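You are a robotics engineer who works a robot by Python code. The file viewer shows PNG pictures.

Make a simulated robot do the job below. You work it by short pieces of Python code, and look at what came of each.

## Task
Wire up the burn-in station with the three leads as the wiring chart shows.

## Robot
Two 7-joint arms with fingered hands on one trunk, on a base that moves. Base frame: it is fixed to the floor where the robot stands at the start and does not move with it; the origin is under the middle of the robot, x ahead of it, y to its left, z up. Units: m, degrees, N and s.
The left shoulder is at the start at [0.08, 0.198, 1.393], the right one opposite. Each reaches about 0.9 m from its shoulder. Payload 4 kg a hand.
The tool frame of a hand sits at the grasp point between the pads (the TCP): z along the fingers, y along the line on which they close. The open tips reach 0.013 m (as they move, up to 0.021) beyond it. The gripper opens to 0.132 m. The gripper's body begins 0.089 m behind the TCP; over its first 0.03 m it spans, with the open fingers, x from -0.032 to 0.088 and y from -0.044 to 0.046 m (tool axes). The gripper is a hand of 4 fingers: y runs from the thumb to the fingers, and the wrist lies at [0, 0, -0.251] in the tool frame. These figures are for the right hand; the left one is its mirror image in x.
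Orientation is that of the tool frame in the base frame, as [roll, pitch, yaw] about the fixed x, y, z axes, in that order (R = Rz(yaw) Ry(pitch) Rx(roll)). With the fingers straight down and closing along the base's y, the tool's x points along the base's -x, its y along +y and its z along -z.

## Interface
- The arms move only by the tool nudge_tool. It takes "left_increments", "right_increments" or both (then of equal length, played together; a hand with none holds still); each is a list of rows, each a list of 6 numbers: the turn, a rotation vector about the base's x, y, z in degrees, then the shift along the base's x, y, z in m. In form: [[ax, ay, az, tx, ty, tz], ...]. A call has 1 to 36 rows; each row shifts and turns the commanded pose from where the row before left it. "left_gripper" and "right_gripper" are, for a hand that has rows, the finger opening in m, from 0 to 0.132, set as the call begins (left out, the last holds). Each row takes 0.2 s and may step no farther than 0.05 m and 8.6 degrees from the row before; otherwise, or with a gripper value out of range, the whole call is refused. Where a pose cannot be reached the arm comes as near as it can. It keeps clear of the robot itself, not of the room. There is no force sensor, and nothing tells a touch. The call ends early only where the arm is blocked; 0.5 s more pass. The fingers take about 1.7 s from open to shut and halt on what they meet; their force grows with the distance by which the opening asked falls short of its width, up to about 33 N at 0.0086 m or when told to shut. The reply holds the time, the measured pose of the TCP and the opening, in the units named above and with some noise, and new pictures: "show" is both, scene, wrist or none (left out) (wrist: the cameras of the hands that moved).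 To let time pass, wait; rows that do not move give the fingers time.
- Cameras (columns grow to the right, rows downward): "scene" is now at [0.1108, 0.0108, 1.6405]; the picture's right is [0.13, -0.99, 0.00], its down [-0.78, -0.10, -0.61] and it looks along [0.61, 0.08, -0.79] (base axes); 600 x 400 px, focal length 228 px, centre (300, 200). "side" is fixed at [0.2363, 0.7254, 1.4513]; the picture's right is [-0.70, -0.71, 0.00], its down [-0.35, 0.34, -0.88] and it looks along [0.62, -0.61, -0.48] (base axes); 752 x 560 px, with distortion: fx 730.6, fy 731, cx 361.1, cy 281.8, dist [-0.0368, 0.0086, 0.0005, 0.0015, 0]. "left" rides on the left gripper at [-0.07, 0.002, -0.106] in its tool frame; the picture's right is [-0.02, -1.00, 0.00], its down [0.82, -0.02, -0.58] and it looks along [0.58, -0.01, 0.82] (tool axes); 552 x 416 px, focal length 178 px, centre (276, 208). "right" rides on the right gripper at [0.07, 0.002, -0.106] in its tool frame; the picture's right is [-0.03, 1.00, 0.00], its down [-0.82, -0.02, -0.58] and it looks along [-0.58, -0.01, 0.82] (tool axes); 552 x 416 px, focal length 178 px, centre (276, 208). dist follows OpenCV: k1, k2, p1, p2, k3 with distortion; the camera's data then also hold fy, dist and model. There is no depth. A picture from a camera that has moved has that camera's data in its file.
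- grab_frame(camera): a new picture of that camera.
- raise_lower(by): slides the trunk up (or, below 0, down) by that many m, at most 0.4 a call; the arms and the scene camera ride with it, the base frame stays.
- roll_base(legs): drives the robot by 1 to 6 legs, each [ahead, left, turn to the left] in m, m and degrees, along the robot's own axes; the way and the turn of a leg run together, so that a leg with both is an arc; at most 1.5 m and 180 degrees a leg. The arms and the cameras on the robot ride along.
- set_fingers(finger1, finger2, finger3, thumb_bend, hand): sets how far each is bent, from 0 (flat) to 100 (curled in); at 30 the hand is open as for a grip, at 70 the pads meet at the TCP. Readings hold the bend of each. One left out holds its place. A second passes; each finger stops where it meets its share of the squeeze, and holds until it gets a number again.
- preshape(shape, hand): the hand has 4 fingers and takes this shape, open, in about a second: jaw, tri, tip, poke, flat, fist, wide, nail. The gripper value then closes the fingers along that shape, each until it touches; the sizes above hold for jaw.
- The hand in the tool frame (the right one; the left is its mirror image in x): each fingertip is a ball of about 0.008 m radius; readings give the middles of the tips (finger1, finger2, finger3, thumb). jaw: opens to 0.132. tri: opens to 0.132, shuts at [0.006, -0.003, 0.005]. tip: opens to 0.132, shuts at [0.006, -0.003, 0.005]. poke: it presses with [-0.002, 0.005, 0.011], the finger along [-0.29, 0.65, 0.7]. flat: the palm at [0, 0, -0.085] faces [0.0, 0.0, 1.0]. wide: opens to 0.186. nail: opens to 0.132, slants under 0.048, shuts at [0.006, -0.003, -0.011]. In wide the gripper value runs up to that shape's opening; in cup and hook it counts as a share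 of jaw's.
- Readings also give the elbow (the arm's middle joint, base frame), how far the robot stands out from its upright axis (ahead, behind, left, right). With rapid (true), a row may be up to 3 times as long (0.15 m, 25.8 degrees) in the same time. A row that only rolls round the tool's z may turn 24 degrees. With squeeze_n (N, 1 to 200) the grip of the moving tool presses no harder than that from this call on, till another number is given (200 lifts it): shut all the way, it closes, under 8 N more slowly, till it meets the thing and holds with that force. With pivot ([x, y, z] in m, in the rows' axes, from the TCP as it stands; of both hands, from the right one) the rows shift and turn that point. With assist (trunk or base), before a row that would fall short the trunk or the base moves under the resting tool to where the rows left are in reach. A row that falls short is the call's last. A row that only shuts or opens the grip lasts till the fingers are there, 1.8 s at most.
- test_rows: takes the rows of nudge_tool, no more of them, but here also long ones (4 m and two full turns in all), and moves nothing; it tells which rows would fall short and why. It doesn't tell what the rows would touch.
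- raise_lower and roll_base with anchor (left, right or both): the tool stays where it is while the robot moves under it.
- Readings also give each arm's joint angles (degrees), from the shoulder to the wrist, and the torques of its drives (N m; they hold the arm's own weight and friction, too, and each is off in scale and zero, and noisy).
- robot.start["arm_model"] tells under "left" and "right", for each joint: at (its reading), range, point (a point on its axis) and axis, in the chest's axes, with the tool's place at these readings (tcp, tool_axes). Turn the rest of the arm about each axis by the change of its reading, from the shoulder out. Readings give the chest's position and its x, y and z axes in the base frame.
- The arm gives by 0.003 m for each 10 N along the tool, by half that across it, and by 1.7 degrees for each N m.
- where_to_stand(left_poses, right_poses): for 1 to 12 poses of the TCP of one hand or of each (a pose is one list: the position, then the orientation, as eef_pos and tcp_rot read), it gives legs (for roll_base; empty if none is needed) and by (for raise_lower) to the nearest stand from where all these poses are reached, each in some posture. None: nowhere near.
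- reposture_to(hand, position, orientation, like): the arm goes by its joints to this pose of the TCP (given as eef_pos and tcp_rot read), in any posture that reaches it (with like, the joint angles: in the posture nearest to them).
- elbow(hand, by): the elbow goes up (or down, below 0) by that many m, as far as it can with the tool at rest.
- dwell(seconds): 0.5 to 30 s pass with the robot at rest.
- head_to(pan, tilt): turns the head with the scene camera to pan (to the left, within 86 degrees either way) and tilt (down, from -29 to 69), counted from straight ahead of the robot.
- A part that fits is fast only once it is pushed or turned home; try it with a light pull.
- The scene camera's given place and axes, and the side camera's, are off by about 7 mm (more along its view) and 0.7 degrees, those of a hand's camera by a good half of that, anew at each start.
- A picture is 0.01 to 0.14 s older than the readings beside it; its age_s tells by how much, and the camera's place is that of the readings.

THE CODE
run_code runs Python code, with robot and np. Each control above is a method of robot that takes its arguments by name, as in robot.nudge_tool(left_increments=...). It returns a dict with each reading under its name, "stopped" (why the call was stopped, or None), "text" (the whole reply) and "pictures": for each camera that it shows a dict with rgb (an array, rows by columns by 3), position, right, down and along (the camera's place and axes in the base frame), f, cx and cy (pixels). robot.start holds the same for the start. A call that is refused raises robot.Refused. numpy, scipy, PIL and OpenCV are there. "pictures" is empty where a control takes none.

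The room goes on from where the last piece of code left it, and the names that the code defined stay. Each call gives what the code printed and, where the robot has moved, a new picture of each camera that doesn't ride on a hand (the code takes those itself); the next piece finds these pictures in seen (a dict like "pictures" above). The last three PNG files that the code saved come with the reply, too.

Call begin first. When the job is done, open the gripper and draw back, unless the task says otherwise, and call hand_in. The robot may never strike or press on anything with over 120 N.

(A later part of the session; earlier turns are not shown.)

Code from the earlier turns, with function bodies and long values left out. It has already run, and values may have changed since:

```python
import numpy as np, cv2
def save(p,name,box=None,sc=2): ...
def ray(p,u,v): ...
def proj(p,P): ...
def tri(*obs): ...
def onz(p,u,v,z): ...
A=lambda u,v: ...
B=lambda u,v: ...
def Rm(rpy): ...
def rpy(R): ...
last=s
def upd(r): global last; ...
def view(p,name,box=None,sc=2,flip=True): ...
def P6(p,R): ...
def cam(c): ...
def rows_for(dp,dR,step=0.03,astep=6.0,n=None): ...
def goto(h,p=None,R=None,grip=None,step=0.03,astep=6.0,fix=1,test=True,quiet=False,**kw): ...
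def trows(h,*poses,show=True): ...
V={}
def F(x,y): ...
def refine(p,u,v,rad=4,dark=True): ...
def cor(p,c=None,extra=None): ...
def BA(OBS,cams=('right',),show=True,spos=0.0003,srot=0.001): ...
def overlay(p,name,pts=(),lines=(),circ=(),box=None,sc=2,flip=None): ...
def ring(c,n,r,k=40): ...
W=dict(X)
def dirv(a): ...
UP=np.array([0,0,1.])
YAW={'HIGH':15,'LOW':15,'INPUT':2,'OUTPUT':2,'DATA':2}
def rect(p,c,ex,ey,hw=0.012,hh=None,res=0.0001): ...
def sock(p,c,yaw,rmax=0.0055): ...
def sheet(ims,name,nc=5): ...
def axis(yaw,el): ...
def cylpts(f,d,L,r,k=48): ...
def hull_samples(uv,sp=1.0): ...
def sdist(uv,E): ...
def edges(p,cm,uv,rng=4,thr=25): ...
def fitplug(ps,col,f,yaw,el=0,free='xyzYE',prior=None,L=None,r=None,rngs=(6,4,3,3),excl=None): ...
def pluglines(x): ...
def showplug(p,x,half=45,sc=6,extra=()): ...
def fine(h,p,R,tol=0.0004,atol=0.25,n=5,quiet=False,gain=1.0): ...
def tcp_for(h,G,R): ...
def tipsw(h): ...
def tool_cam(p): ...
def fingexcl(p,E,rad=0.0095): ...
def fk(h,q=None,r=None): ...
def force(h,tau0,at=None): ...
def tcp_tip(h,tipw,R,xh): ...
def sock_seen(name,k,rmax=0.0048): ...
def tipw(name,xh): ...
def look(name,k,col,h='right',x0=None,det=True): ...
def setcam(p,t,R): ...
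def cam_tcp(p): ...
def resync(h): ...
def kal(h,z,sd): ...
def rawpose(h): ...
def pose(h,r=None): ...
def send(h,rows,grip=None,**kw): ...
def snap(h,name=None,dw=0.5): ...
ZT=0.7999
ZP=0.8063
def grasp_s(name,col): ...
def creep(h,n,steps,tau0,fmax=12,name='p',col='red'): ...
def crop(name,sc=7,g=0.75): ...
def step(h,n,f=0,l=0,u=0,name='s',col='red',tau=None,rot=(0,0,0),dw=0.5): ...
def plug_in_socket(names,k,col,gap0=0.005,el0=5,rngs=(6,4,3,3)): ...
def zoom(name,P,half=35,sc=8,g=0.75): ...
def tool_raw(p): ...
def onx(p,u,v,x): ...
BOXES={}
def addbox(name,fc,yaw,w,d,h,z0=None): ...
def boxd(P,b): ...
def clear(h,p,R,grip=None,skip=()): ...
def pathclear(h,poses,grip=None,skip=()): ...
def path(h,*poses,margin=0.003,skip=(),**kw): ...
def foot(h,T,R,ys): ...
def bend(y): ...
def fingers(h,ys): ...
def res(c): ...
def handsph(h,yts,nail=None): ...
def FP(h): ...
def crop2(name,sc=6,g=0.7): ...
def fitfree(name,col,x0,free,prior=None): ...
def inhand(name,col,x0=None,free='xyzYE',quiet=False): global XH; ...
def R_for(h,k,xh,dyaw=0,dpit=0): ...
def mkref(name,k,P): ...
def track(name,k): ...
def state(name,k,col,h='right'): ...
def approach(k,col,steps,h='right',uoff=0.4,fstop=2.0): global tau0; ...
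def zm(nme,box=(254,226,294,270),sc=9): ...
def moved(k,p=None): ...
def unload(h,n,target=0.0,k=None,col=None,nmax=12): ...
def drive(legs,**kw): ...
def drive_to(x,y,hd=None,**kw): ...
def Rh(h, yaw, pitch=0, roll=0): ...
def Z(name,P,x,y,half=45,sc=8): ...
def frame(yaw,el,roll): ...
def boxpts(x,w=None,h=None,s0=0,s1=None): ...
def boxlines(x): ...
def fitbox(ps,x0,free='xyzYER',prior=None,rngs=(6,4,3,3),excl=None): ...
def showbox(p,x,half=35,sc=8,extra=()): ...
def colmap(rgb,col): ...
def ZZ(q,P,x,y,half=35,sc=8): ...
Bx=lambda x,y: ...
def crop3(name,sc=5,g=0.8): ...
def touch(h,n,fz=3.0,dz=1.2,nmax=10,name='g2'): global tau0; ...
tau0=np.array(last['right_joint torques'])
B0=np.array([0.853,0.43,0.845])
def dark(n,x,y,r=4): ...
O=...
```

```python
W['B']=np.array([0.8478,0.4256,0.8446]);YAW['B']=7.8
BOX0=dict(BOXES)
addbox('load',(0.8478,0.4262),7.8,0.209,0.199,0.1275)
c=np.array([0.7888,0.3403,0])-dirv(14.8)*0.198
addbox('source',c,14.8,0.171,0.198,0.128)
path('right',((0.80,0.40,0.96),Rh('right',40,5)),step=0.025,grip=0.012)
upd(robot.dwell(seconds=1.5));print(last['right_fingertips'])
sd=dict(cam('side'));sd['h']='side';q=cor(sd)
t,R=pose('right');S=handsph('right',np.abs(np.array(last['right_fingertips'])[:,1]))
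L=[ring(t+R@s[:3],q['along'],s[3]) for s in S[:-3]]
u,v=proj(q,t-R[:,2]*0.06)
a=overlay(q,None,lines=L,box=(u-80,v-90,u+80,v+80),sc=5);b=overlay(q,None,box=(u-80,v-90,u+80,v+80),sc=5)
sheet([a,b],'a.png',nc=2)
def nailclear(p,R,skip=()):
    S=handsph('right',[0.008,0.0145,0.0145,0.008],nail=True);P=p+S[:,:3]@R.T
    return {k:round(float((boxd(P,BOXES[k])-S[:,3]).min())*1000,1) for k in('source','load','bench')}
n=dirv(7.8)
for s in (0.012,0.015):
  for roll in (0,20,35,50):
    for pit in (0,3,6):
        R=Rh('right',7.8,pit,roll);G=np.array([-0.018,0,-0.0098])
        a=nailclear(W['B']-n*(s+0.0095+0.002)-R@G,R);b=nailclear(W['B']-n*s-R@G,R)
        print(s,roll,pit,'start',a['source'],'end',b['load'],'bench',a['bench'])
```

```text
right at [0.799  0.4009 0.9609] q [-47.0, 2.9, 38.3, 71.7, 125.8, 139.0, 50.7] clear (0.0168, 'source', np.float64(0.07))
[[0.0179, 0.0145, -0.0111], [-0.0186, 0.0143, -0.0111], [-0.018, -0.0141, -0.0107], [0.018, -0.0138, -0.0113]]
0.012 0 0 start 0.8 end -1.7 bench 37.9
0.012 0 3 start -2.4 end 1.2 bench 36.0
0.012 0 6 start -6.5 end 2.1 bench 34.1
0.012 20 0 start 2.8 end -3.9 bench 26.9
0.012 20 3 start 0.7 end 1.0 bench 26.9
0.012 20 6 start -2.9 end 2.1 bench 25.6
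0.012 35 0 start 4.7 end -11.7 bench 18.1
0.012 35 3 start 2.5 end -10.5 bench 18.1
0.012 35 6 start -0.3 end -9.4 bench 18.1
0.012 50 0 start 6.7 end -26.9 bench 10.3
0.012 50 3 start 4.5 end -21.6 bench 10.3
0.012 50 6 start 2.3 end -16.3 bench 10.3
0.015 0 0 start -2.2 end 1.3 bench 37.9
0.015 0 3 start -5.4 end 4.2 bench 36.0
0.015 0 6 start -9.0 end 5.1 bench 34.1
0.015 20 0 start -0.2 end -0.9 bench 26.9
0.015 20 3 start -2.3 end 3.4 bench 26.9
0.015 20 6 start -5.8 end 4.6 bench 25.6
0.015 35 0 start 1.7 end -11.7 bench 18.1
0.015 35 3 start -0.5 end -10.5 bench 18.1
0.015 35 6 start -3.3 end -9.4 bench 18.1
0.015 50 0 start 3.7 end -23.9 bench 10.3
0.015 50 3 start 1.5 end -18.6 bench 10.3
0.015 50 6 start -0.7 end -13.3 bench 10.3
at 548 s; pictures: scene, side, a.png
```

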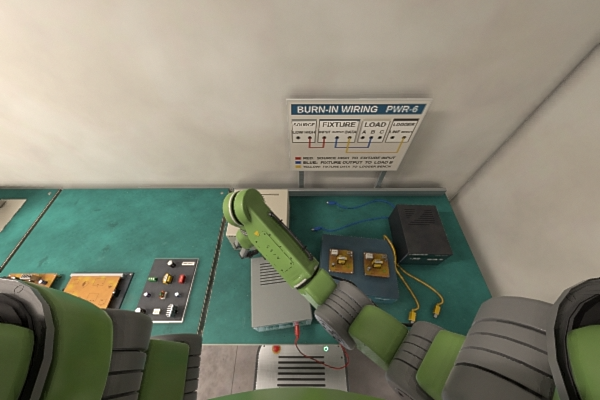

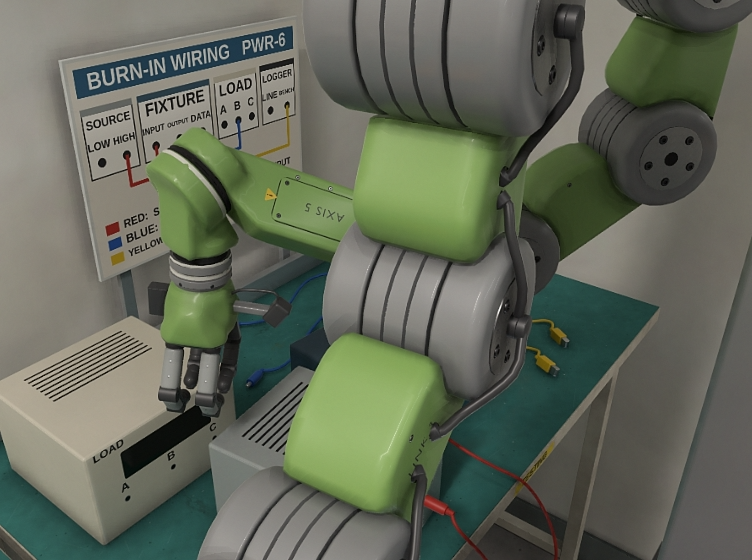

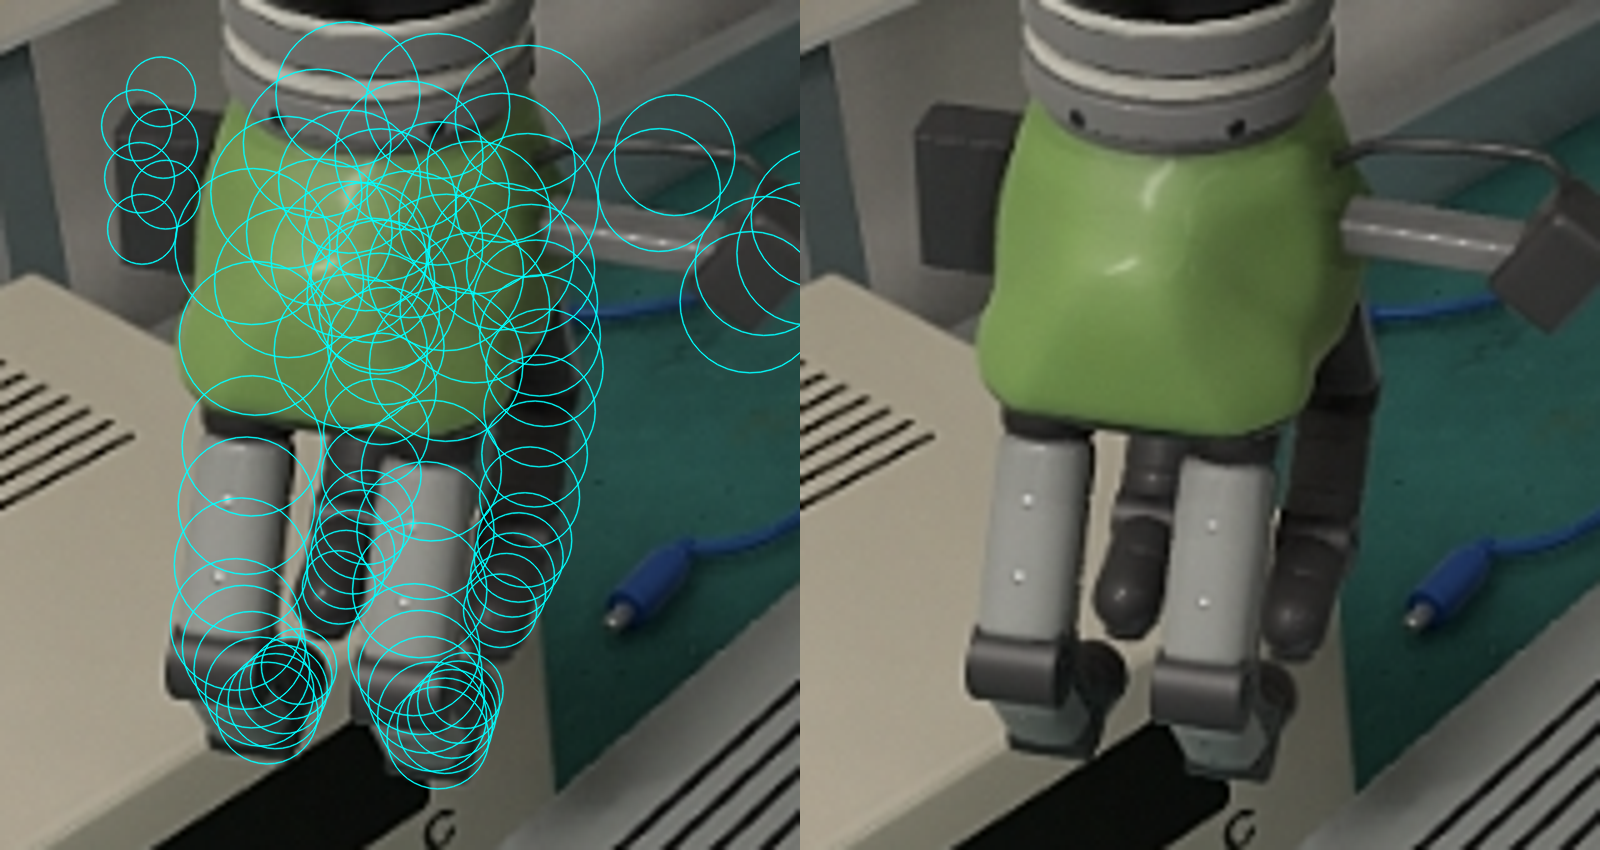

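```python
def nailclear(p,R,keys=('source','load','bench'),ys=(0.008,0.0145,0.0145,0.008),who=False):
    S=handsph('right',ys,nail=True);S[:48,3]=np.minimum(S[:48,3],0.0098);P=p+S[:,:3]@R.T;o={}
    for k in keys:
        d=boxd(P,BOXES[k])-S[:,3];o[k]=round(float(d.min())*1000,1)
        if who: print(k,o[k],S[d.argmin()])
    return o
res_=[]
for s in (0.011,0.013,0.015,0.017):
  for roll in (0,5,10,15,20,25):
    for pit in (-2,0,2,4,6):
        R=Rh('right',7.8,pit,roll);G=np.array([-0.018,0,-0.0098])
        a=nailclear(W['B']-n*(s+0.0095+0.002)-R@G,R);b=nailclear(W['B']-n*s-R@G,R)
        res_.append((min(a['source'],b['load']),s,roll,pit,a['source'],b['load']))
for r in sorted(res_)[::-1][:14]: print(r)
R=Rh('right',7.8,2,17);s=0.013
nailclear(W['B']-n*(s+0.0115)-R@G,R,who=True);nailclear(W['B']-n*s-R@G,R,who=True)
trows('right',(W['B']-n*s-R@G+UP*0.1,R),(W['B']-n*s-R@G,R))
```

```text
(2.2, 0.013, 20, 4, 2.2, 3.6)
(1.7, 0.013, 5, 2, 1.7, 2.5)
(1.6, 0.015, 20, 2, 1.6, 2.4)
(1.6, 0.013, 0, 0, 2.8, 1.6)
(1.6, 0.011, 20, 4, 3.9, 1.6)
(1.6, 0.011, 15, 4, 2.3, 1.6)
(1.4, 0.015, 5, 0, 1.5, 1.4)
(1.1, 0.017, 20, 0, 1.1, 1.1)
(1.1, 0.015, 15, 2, 1.1, 2.4)
(1.0, 0.015, 0, 0, 1.0, 3.1)
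(1.0, 0.013, 10, 2, 2.5, 1.0)
(0.9, 0.011, 0, 2, 0.9, 1.4)
(0.7, 0.011, 20, 6, 0.7, 1.7)
(0.7, 0.011, 5, 2, 1.9, 0.7)
source 3.3 [ 0.018  -0.0492 -0.05    0.0098]
load 5.0 [-0.05   0.007 -0.11   0.007]
bench 29.5 [-0.018   0.0355 -0.015   0.0098]
source 7.8 [ 0.074 -0.007 -0.112  0.014]
load 0.4 [-0.019  0.031 -0.104  0.015]
bench 29.5 [-0.018   0.0355 -0.015   0.0098]
every row is in reach
at 548 s; pictures: scene, side
```

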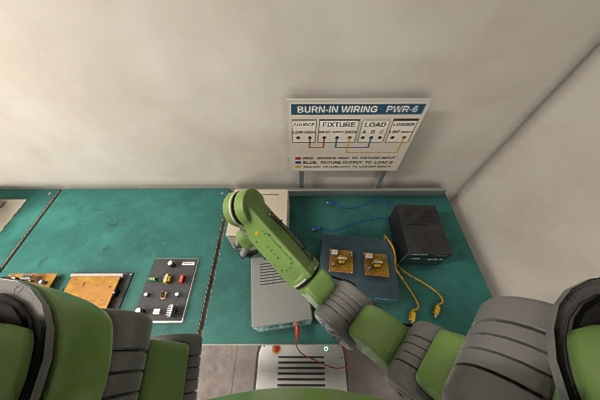

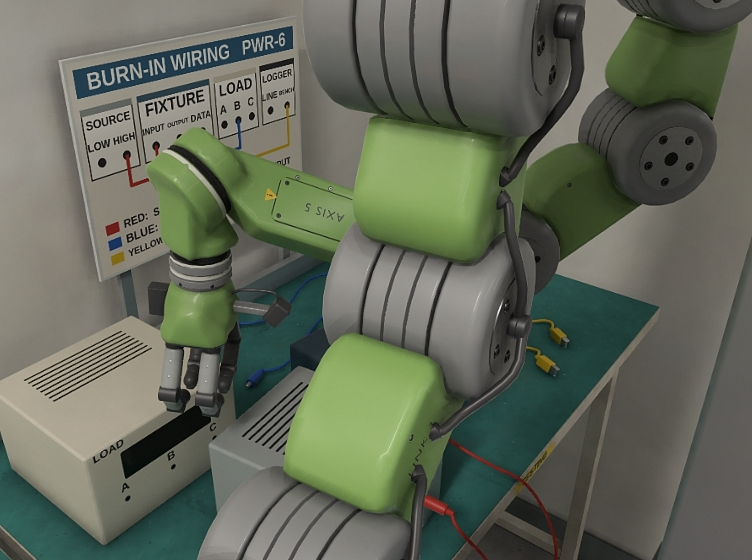

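```python
path('right',((0.90,0.28,0.98),Rh('right',70,0)),((0.985,0.205,0.95),Rh('right',102,0)),step=0.025,grip=0.03)
view(snap('right','b1',1.0),'a.png')
path('right',((0.995,0.205,0.88),Rh('right',102,0)),step=0.02)
view(snap('right','b2',1.0),'b.png')
x,E,m=fitplug([cor(V['b1']),cor(V['b2'])],'blue',[0.96,0.23,ZP],106,0,'xyY',rngs=(10,6,4,3,3));print(x,m)
sheet([showplug(cor(V[k]),x,35,8) for k in('b1','b2')],'c.png')
```

```text
right at [0.9845 0.203  0.9514] q [-13.6, 8.8, 47.0, 48.0, 132.5, 130.8, -38.3] clear (0.0361, 'source', np.float64(0.07))
right at [0.9949 0.2053 0.8806] q [-13.5, 14.5, 33.5, 45.9, 141.7, 114.9, -29.4] clear (0.0304, 'fixture', np.float64(1.0))
[  0.9605   0.2307   0.8063 113.132    0.       0.0263   0.0064] 0.2636042319197287
at 555 s; pictures: scene, side, a.png, b.png
```

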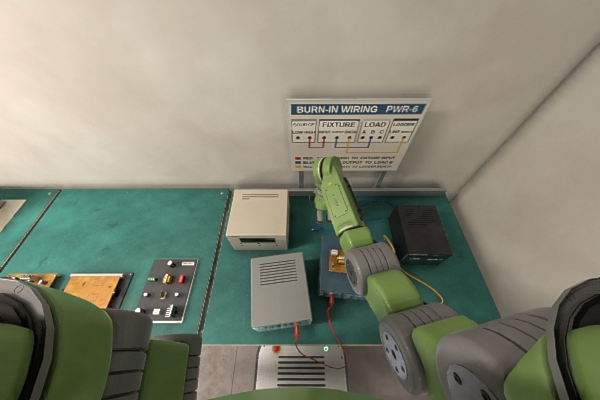

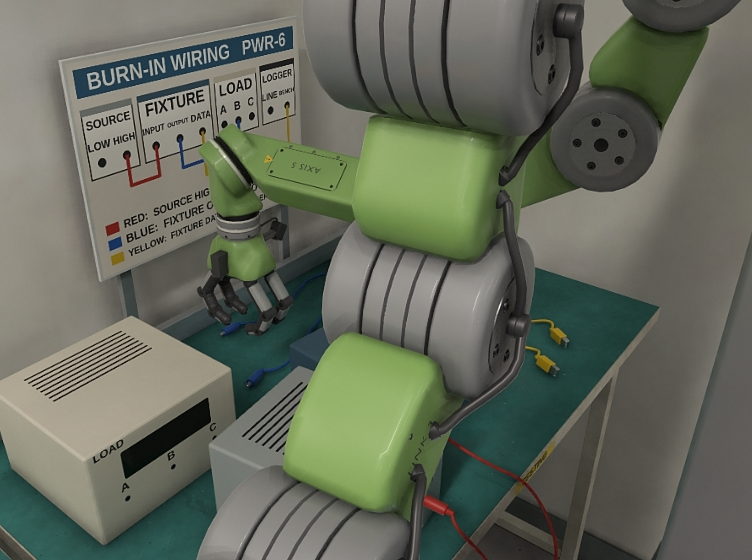

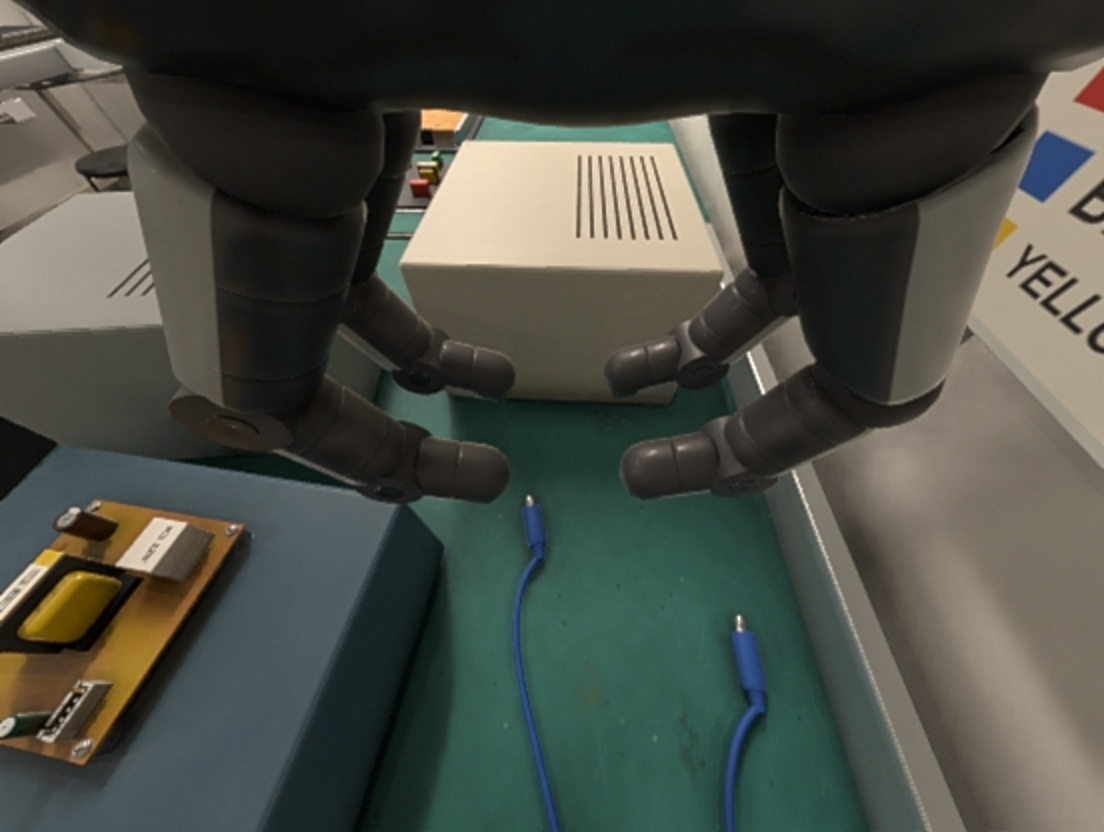

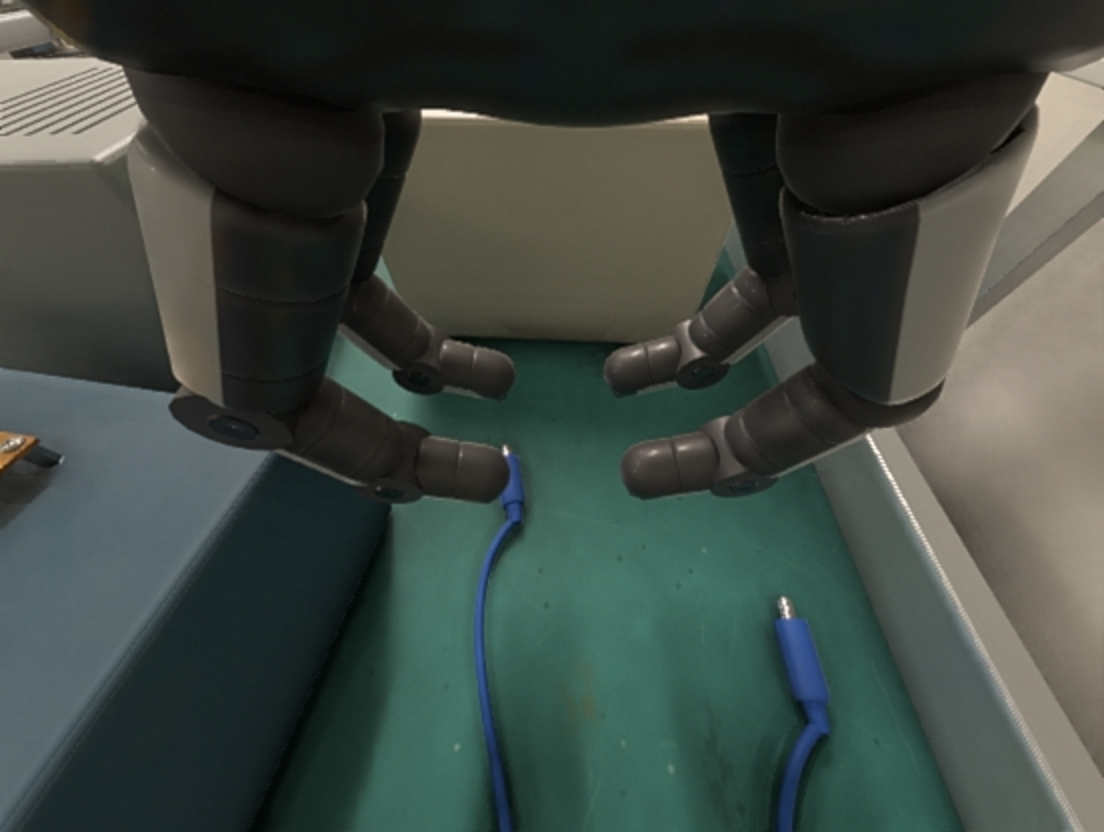

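```python
q=cor(V['b2']);q1=cor(V['b1'])
print([onz(q,*F(*a),ZT) for a in [(393,510),(255,830)]],[onz(q1,*F(*a),ZT) for a in [(443,547),(358,830)]])
print([onz(q,*F(*a),0.887) for a in [(275,452),(0,800)]],[onz(q1,*F(*a),0.887) for a in [(405,503),(255,830)]])
x,E,m=fitplug([q1],'blue',[0.96,0.23,ZP],110,0,'xyY',rngs=(6,4,3,3));print(x,m)
f=dirv(x[3]);l=dirv(x[3]+90);G=x[:3]-f*0.015
for a in [(515,520),(497,540),(485,570),(480,620),(483,680)]:
    P=onz(q,*F(*a),ZT+0.002);print(((P-G)@f*1000).round(1),((P-G)@l*1000).round(1))
for yaw in (113,106,100):
  for op in (0.02,0.025,0.03):
    R=Rh('right',yaw,3);T=G+UP*0.0017-R@np.array([-0.018,0,-0.011])
    print(yaw,op,nailclear(T,R,('fixture','bench'),[op/2+0.008]*4))
```

```text
[array([0.9086, 0.194 , 0.7999]), array([0.9122, 0.0798, 0.7999])] [array([0.9059, 0.1951, 0.7999]), array([0.9125, 0.0634, 0.7999])]
[array([0.9113, 0.1798, 0.887 ]), array([0.9078, 0.105 , 0.887 ])] [array([0.9107, 0.193 , 0.887 ]), array([0.9089, 0.0848, 0.887 ])]
[  0.9604   0.2306   0.8063 111.8507   0.       0.0263   0.0064] 0.24638434352706895
-17.9 -0.7
-26.2 9.4
-39.0 16.4
-59.2 20.3
-80.6 20.7
113 0.02 {'fixture': -1.5, 'bench': -1.8}
113 0.025 {'fixture': -2.4, 'bench': -1.8}
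113 0.03 {'fixture': -3.4, 'bench': -1.8}
106 0.02 {'fixture': -3.7, 'bench': -1.8}
106 0.025 {'fixture': -4.6, 'bench': -1.8}
106 0.03 {'fixture': -5.6, 'bench': -1.8}
100 0.02 {'fixture': -4.5, 'bench': -1.8}
100 0.025 {'fixture': -5.4, 'bench': -1.8}
100 0.03 {'fixture': -6.3, 'bench': -1.8}
at 555 s; pictures: none, as the robot has not moved
```

```python
print(fingers('right',[0.009,0.022,0.022,0.009]))
R=Rh('right',110,0);G=x[:3]-f*0.012;T=G-R@np.array([-0.018,0,0]);T[2]=0.8145
path('right',(T+UP*0.05,R),step=0.015)
path('right',(T+UP*0.012,R),step=0.008)
view(snap('right','t'),'a.png',box=(176,140,376,290),sc=4)
print(clear('right',T,R))
```

```text
[ 0.0084  0.0182 -0.0183 -0.0048]
right at [0.97   0.2026 0.8641] q [-14.1, 8.9, 35.3, 49.0, 142.5, 114.0, -36.1] clear (0.0108, 'fixture', np.float64(1.0))
Traceback (most recent call last):
  File "code119", line 4, in <module>
    path('right',(T+UP*0.012,R),step=0.008)
    ~~~~^^^^^^^^^^^^^^^^^^^^^^^^^^^^^^^^^^^
  File "code44", line 47, in path
    if w[0]<margin: raise RuntimeError(f'too near {w}')
                    ^^^^^^^^^^^^^^^^^^^^^^^^^^^^^^^^^^^
RuntimeError: too near (0.0011, 'fixture', np.float64(0.71))
at 557 s; pictures: scene, side
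```

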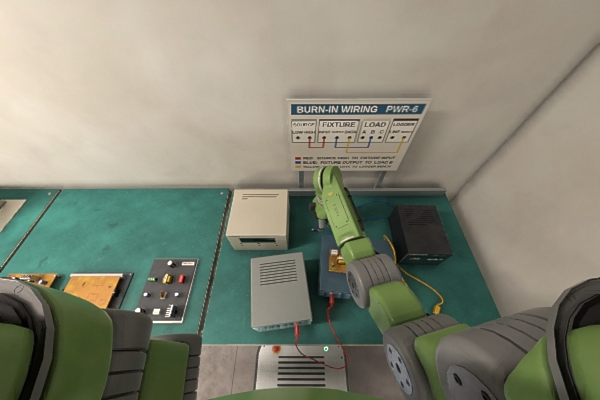

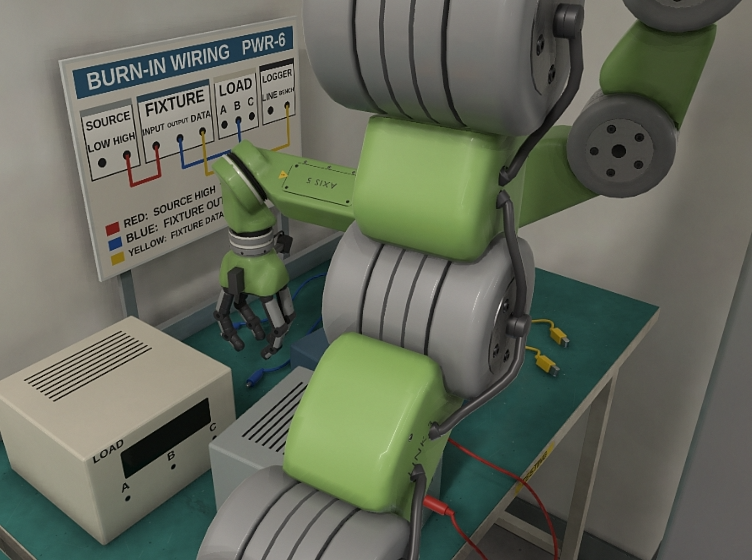

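```python
view(snap('right','t'),'a.png')
print(last['right_shape'],last['right_fingertips'],last['right_bend'])
S=handsph('right',np.abs(np.array(last['right_fingertips'])[:,1]));P=T+S[:,:3]@R.T;d=boxd(P,BOXES['fixture'])-S[:,3];print(d.min(),S[d.argmin()],P[d.argmin()])
```

```text
fingers [[0.0177, 0.0089, 0.0053], [-0.0182, 0.0231, 0.0048], [-0.0177, -0.0221, 0.0052], [0.0179, -0.01, 0.0047]] [69.0, 61.0, 61.0, 69.0]
0.0013607626011565496 [-0.018  0.044 -0.05   0.013] [0.9234 0.2044 0.8645]
at 558 s; pictures: scene, side, a.png
```

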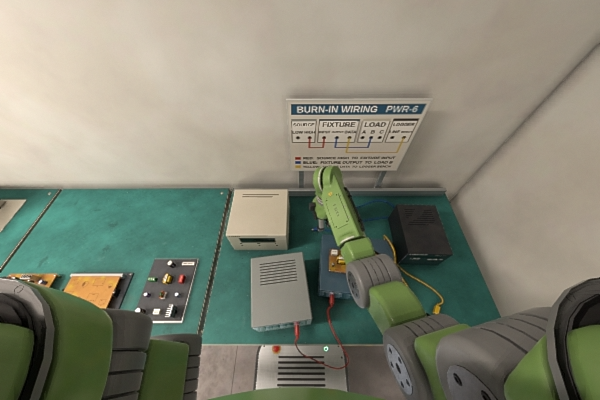

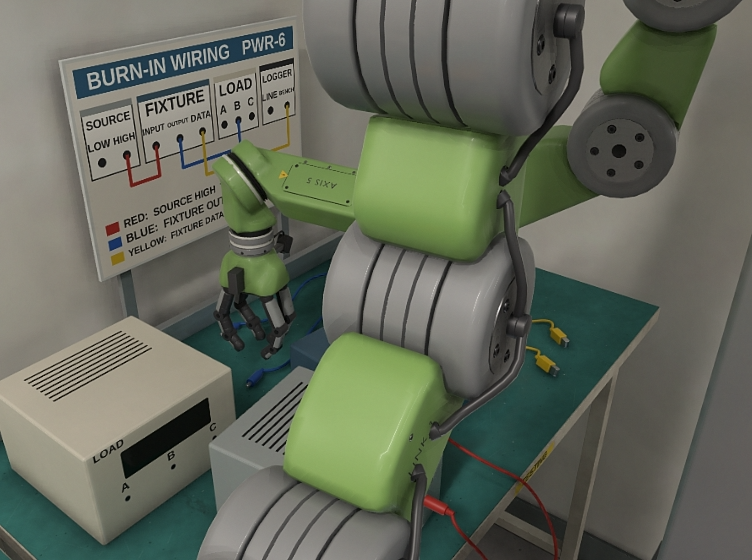

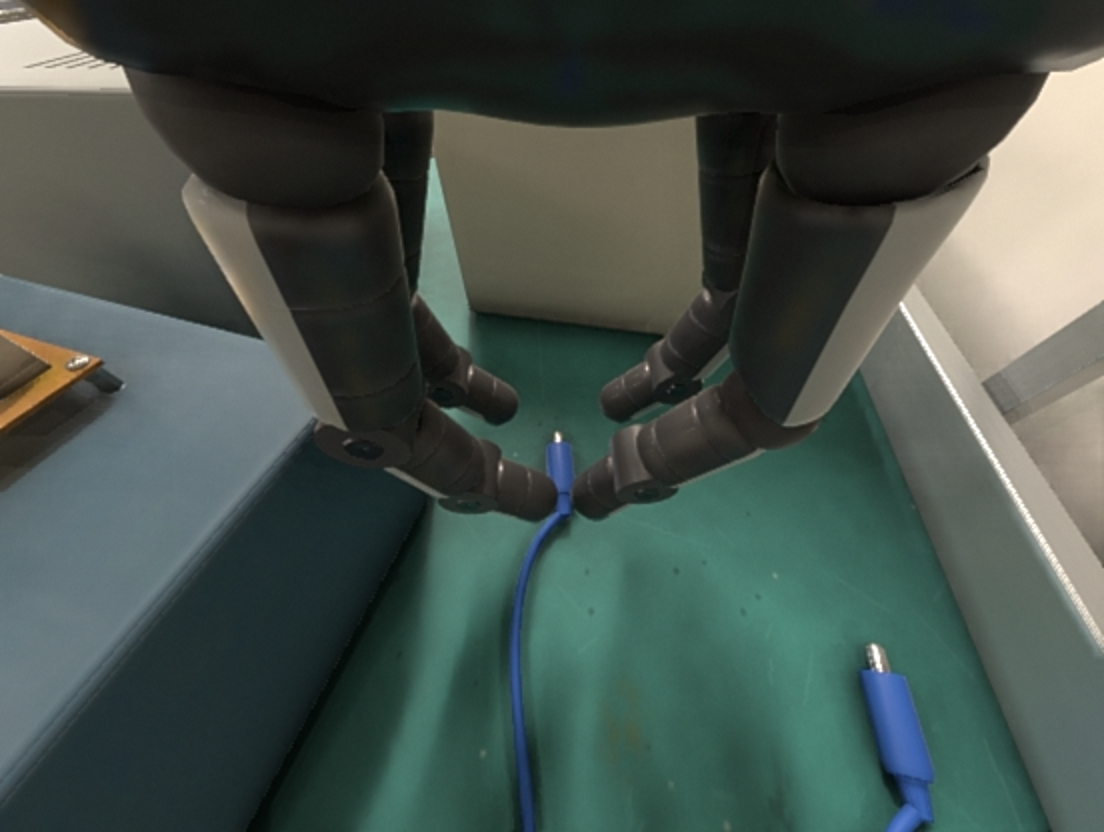

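```python
T2=T-dirv(200)*0.004
path('right',(T2+UP*0.02,R),step=0.008,margin=0.002)
path('right',(T2+UP*0.003,R),step=0.005,margin=0.002,skip=('bench',))
touch('right',dirv(110),fz=1.5,dz=1.0,nmax=6)
step('right',dirv(110),0,0,1.2,'s',col=None)
step('right',dirv(110),0,4,0,'s',col=None) if False else None
view(V['s'],'a.png',box=(176,140,376,290),sc=4)
```

```text
right at [0.9748 0.2041 0.834 ] q [-14.0, 13.1, 29.1, 45.6, 146.3, 106.6, -32.4] clear (0.0047, 'fixture', np.float64(0.86))
right at [0.9751 0.2036 0.8172] q [-13.9, 14.8, 26.2, 44.1, 148.0, 102.8, -31.2] clear (0.0053, 'fixture', np.float64(1.0))
g2 tcp [0.9751 0.2039 0.8164] F [-0.2  0.2  0.1] [-18.2  23.1   4.8 -17.7 -22.1   5.2]
g2 tcp [0.9753 0.2042 0.8153] F [-0.2 -0.   0. ] [-18.2  23.1   4.8 -17.7 -22.1   5.2]
g2 tcp [0.9754 0.2043 0.8146] F [-0.1 -0.1 -0.1] [-18.2  23.1   4.8 -17.7 -22.1   5.2]
g2 tcp [0.9757 0.2042 0.814 ] F [ 0.3 -0.1  1.4] [-18.2  23.1   4.8 -17.7 -22.1   5.2]
g2 tcp [0.976  0.2041 0.8137] F [1.5 1.1 5.4] [-18.2  23.1   4.8 -17.8 -23.    4.8]
s tcp [0.976  0.2036 0.8148] F [ 0.7 -0.1  1.9] [-18.3  22.6   4.8 -17.8 -23.2   5.1]
at 567 s; pictures: scene, side, a.png
```

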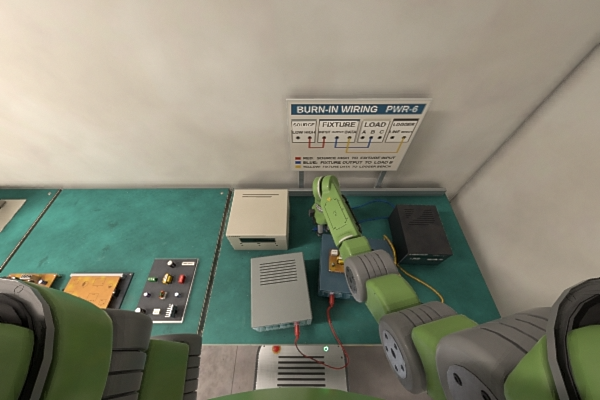

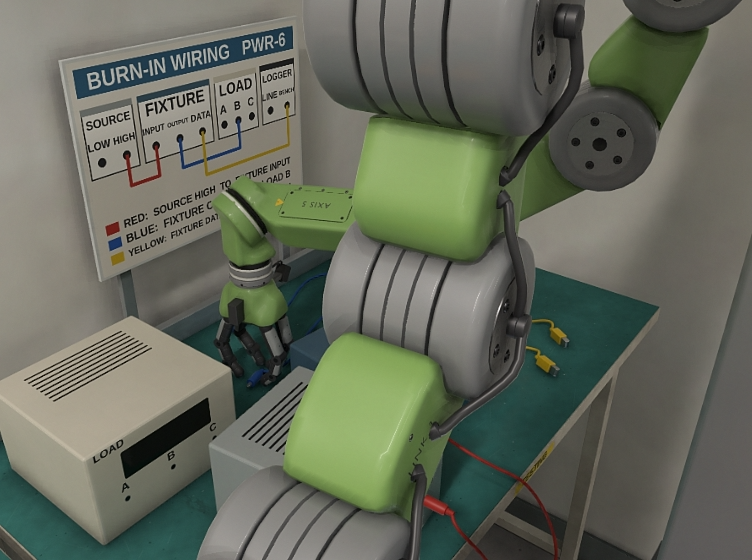

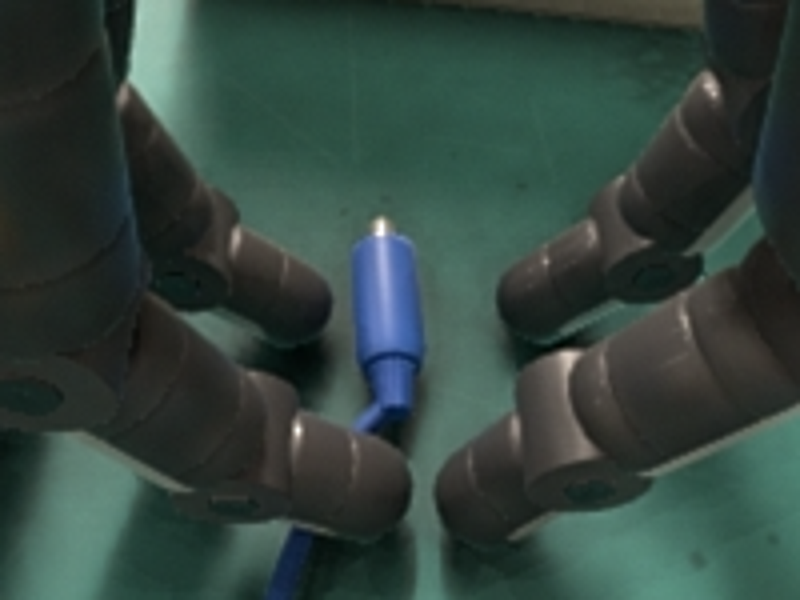

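```python
step('right',dirv(110),0,0,1.0,'s',col=None)
print(fingers('right',[0.009,0.018,0.014,0.009]))
p0,R0=pose('right')
path('right',(p0+[0.022,0.012,0],Rh('right',106)),step=0.003,astep=1,skip=('bench',))
view(snap('right','t'),'a.png',box=(176,140,376,290),sc=4)
print(force('right',tau0))
print(fingers('right',[0.009,0.022,0.022,0.009]))
p0,R0=pose('right')
path('right',(p0+UP*0.02,R0),step=0.005,skip=('bench',))
path('right',(p0+UP*0.05,R0),step=0.01)
view(snap('right','b3'),'b.png')
```

```text
s tcp [0.9759 0.2032 0.8157] F [-0.1 -0.5 -0.3] [-17.5  22.7   5.1 -17.4 -22.6   4.3]
[ 0.0089  0.0181 -0.0156 -0.0097]
right at [0.9975 0.215  0.8154] q [-14.3, 23.2, 20.4, 38.4, 149.9, 98.4, -24.5] clear (0.0105, 'fixture', np.float64(0.07))
[-0.3855 -0.112  -0.9006]
[ 0.0089  0.0222 -0.0226 -0.0097]
right at [0.9975 0.2149 0.8346] q [-14.3, 20.5, 24.3, 40.8, 147.7, 103.2, -26.6] clear (0.0322, 'fixture', np.float64(1.0))
right at [0.9974 0.2143 0.8655] q [-14.3, 17.4, 30.0, 43.6, 144.1, 110.6, -30.3] clear (0.0238, 'bench', np.float64(0.07))
at 576 s; pictures: scene, side, a.png, b.png
```

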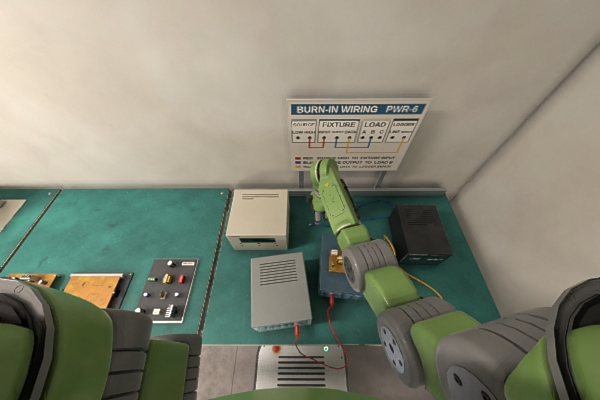

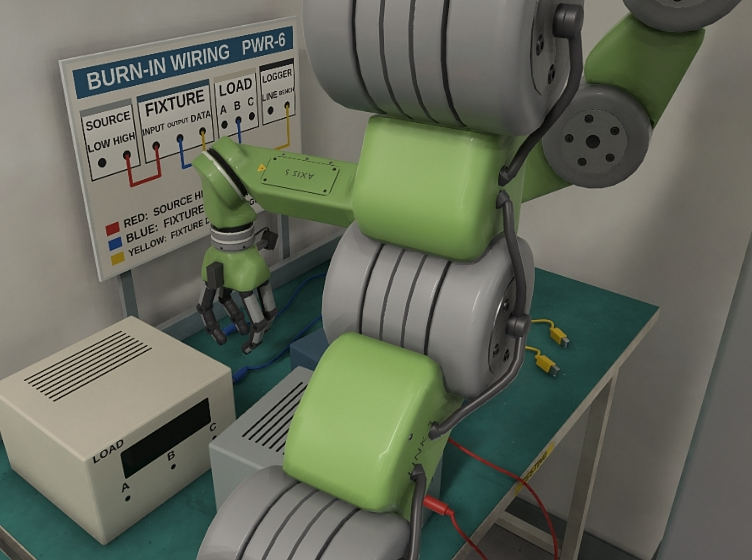

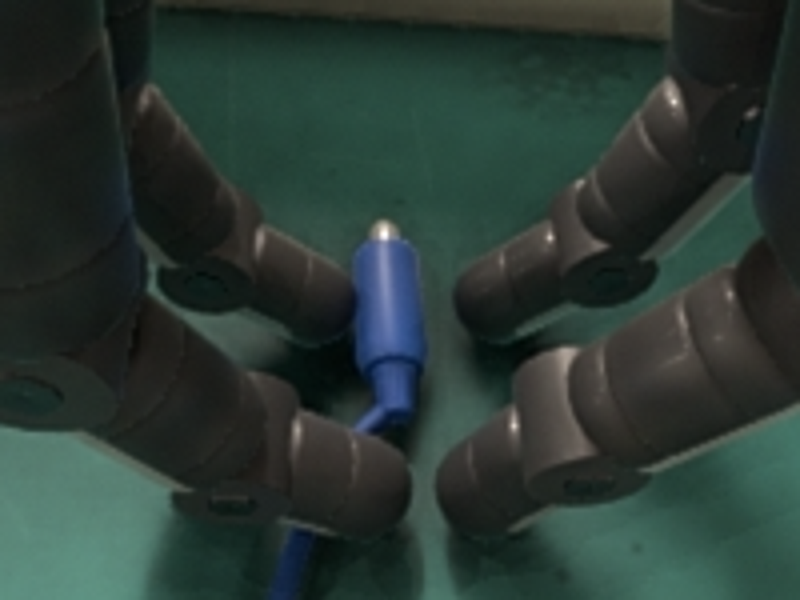

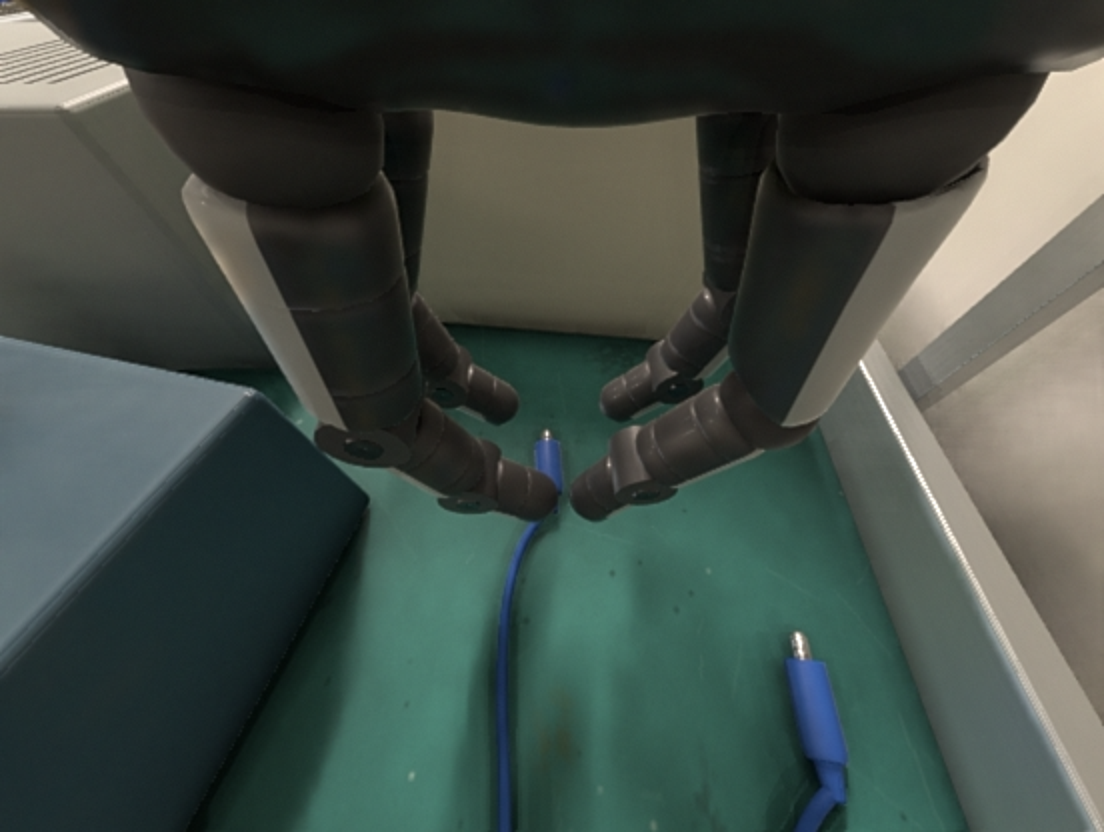

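```python
send('right',[[0]*6]*8,grip=0.036);print(last['right_shape'],last['right_fingertips'])
snap('right','b4')
x,E,m=fitplug([cor(V['b4'])],'blue',[0.984,0.243,ZP],108,0,'xyY',rngs=(8,6,4,3,3),excl=None);print(x,m)
f=dirv(x[3]);l=dirv(x[3]+90);G=x[:3]-f*0.0145
R=Rh('right',x[3],0);T=G+l*0.003-R@np.array([-0.018,0,0]);T[2]=ZT+0.003
path('right',(T+UP*0.025,R),step=0.01)
snap('right','b5')
x2,E,m=fitplug([cor(V['b5'])],'blue',x[:3],x[3],0,'xyY',rngs=(6,4,3,3));print(x2,m)
sheet([showplug(cor(V['b4']),x,35,8),showplug(cor(V['b5']),x2,35,8)],'a.png',nc=2)
view(V['b5'],'b.png',box=(176,140,376,290),sc=4);print(nailclear(T,R,('fixture','bench'),[0.026]*4))
```

```text
nail [[0.018, 0.0262, -0.0108], [-0.0176, 0.0264, -0.0109], [-0.0173, -0.0259, -0.0112], [0.0186, -0.0264, -0.0116]]
[  0.9839   0.2442   0.8063 107.7082   0.       0.0263   0.0064] 0.2433797508793134
right at [0.9912 0.2124 0.8275] q [-14.3, 19.5, 24.1, 41.5, 148.2, 102.4, -28.1] clear (0.0112, 'fixture', np.float64(1.0))
[  0.9833   0.2439   0.8063 108.4094   0.       0.0263   0.0064] 0.23871563521629469
{'fixture': 14.6, 'bench': 6.0}
at 581 s; pictures: scene, side, a.png, b.png
```

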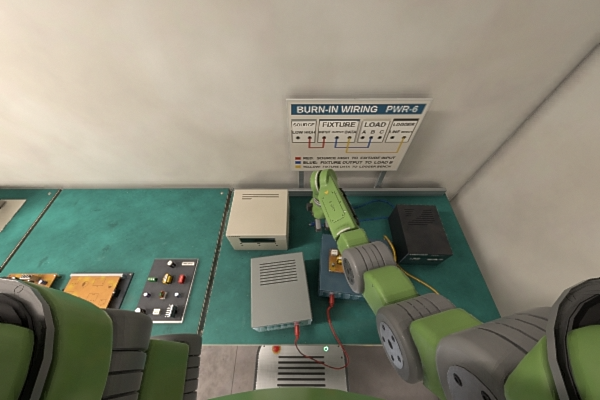

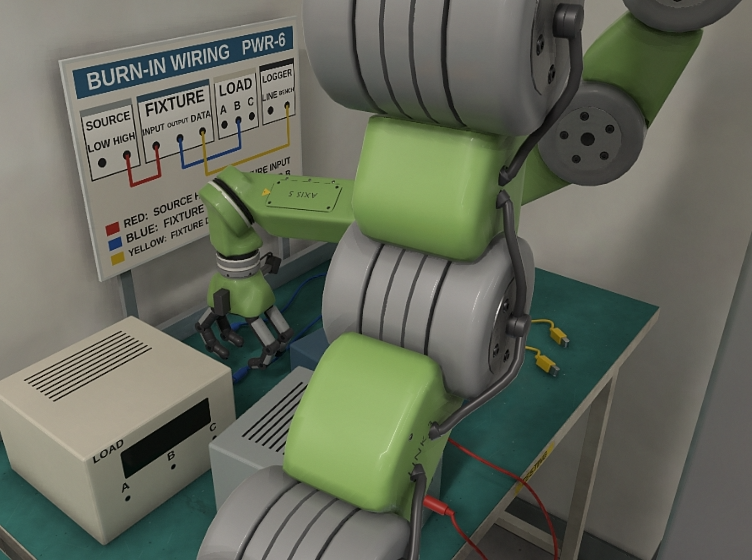

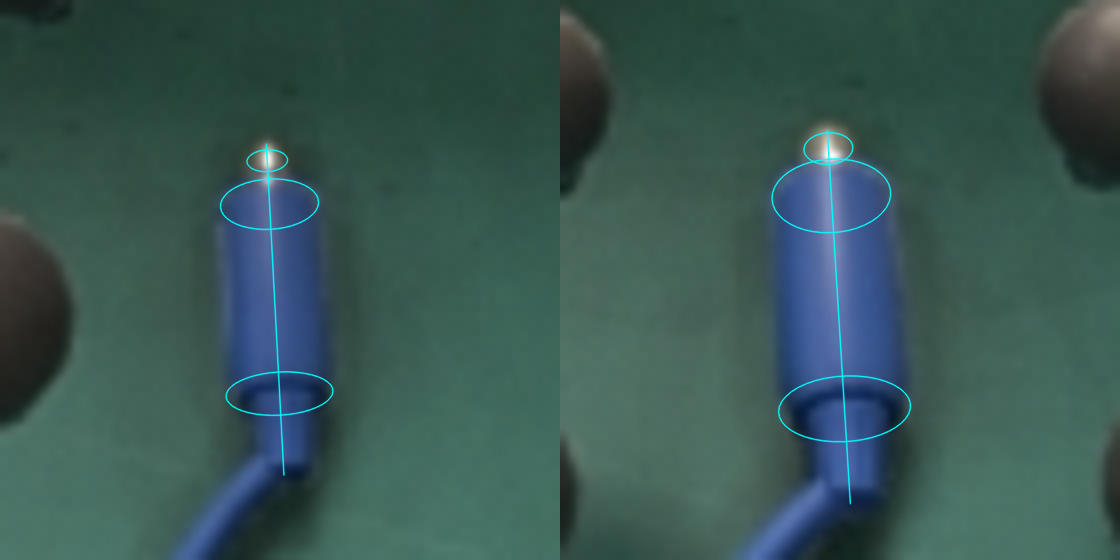

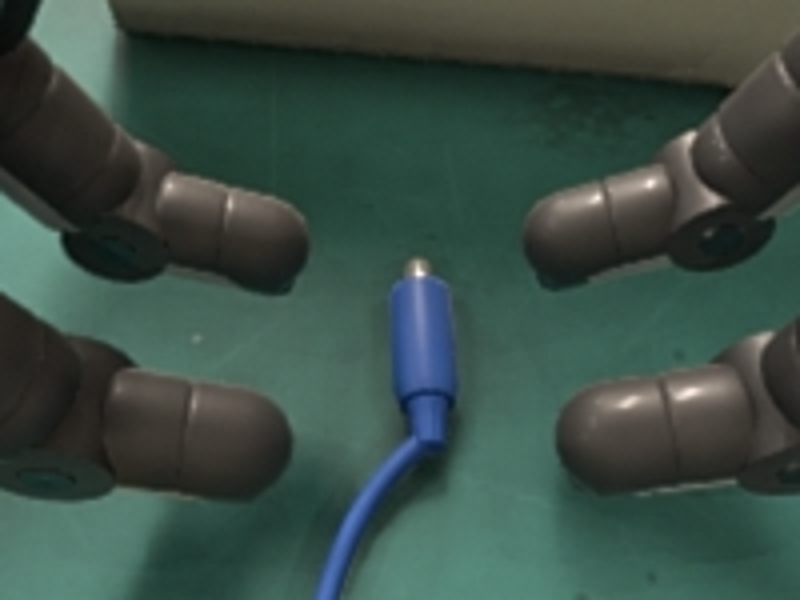

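```python
x=x2;f=dirv(x[3]);l=dirv(x[3]+90);G=x[:3]-f*0.0148
R=Rh('right',x[3],0);T=G+l*0.002-R@np.array([-0.018,0,0]);T[2]=0.806
path('right',(T,R),step=0.005,skip=('bench',))
touch('right',f,fz=2.5,dz=1.2,nmax=9)
view(V['g2'],'b.png',box=(176,140,376,290),sc=4);print(grasp_s('g2','blue'))
```

```text
right at [0.9919 0.2119 0.806 ] q [-14.1, 22.5, 19.7, 38.6, 150.6, 96.9, -26.3] clear (0.0116, 'fixture', np.float64(0.36))
g2 tcp [0.9915 0.2118 0.8041] F [ 0.1 -0.2 -0.2] [-17.6  26.4 -10.9 -17.3 -25.9 -11.2]
g2 tcp [0.9913 0.2118 0.8034] F [-0. -0.  0.] [-17.6  26.4 -10.9 -17.3 -25.9 -11.2]
g2 tcp [0.9911 0.212  0.8019] F [-0.1  0.2  0.2] [-17.6  26.4 -10.9 -17.3 -25.9 -11.2]
g2 tcp [0.9912 0.2123 0.8008] F [ 0.1 -0.1 -0.3] [-17.6  26.4 -10.9 -17.3 -25.9 -11.2]
g2 tcp [0.9912 0.2118 0.7996] F [-0.   0.   0.1] [-17.6  26.4 -10.9 -17.3 -25.9 -11.2]
g2 tcp [0.9915 0.2121 0.798 ] F [-0.2  0.4  0.5] [-17.6  26.4 -10.9 -17.3 -25.9 -11.2]
g2 tcp [0.9915 0.2118 0.7972] F [-0.   0.1 -0. ] [-17.6  26.4 -10.9 -17.3 -25.9 -11.2]
g2 tcp [0.9921 0.2119 0.7965] F [ 0.2 -0.1  0.2] [-17.6  26.4 -10.9 -17.3 -25.9 -11.2]
g2 tcp [0.992  0.2123 0.7961] F [-1.4  0.9  4.2] [-17.6  26.4 -10.9 -17.3 -25.9 -11.2]
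at grasp [32.0929 -1.8716 10.1847] 0.652713048640793 0.3949038285238444
0.014092883368761074
at 591 s; pictures: scene, side, b.png
```

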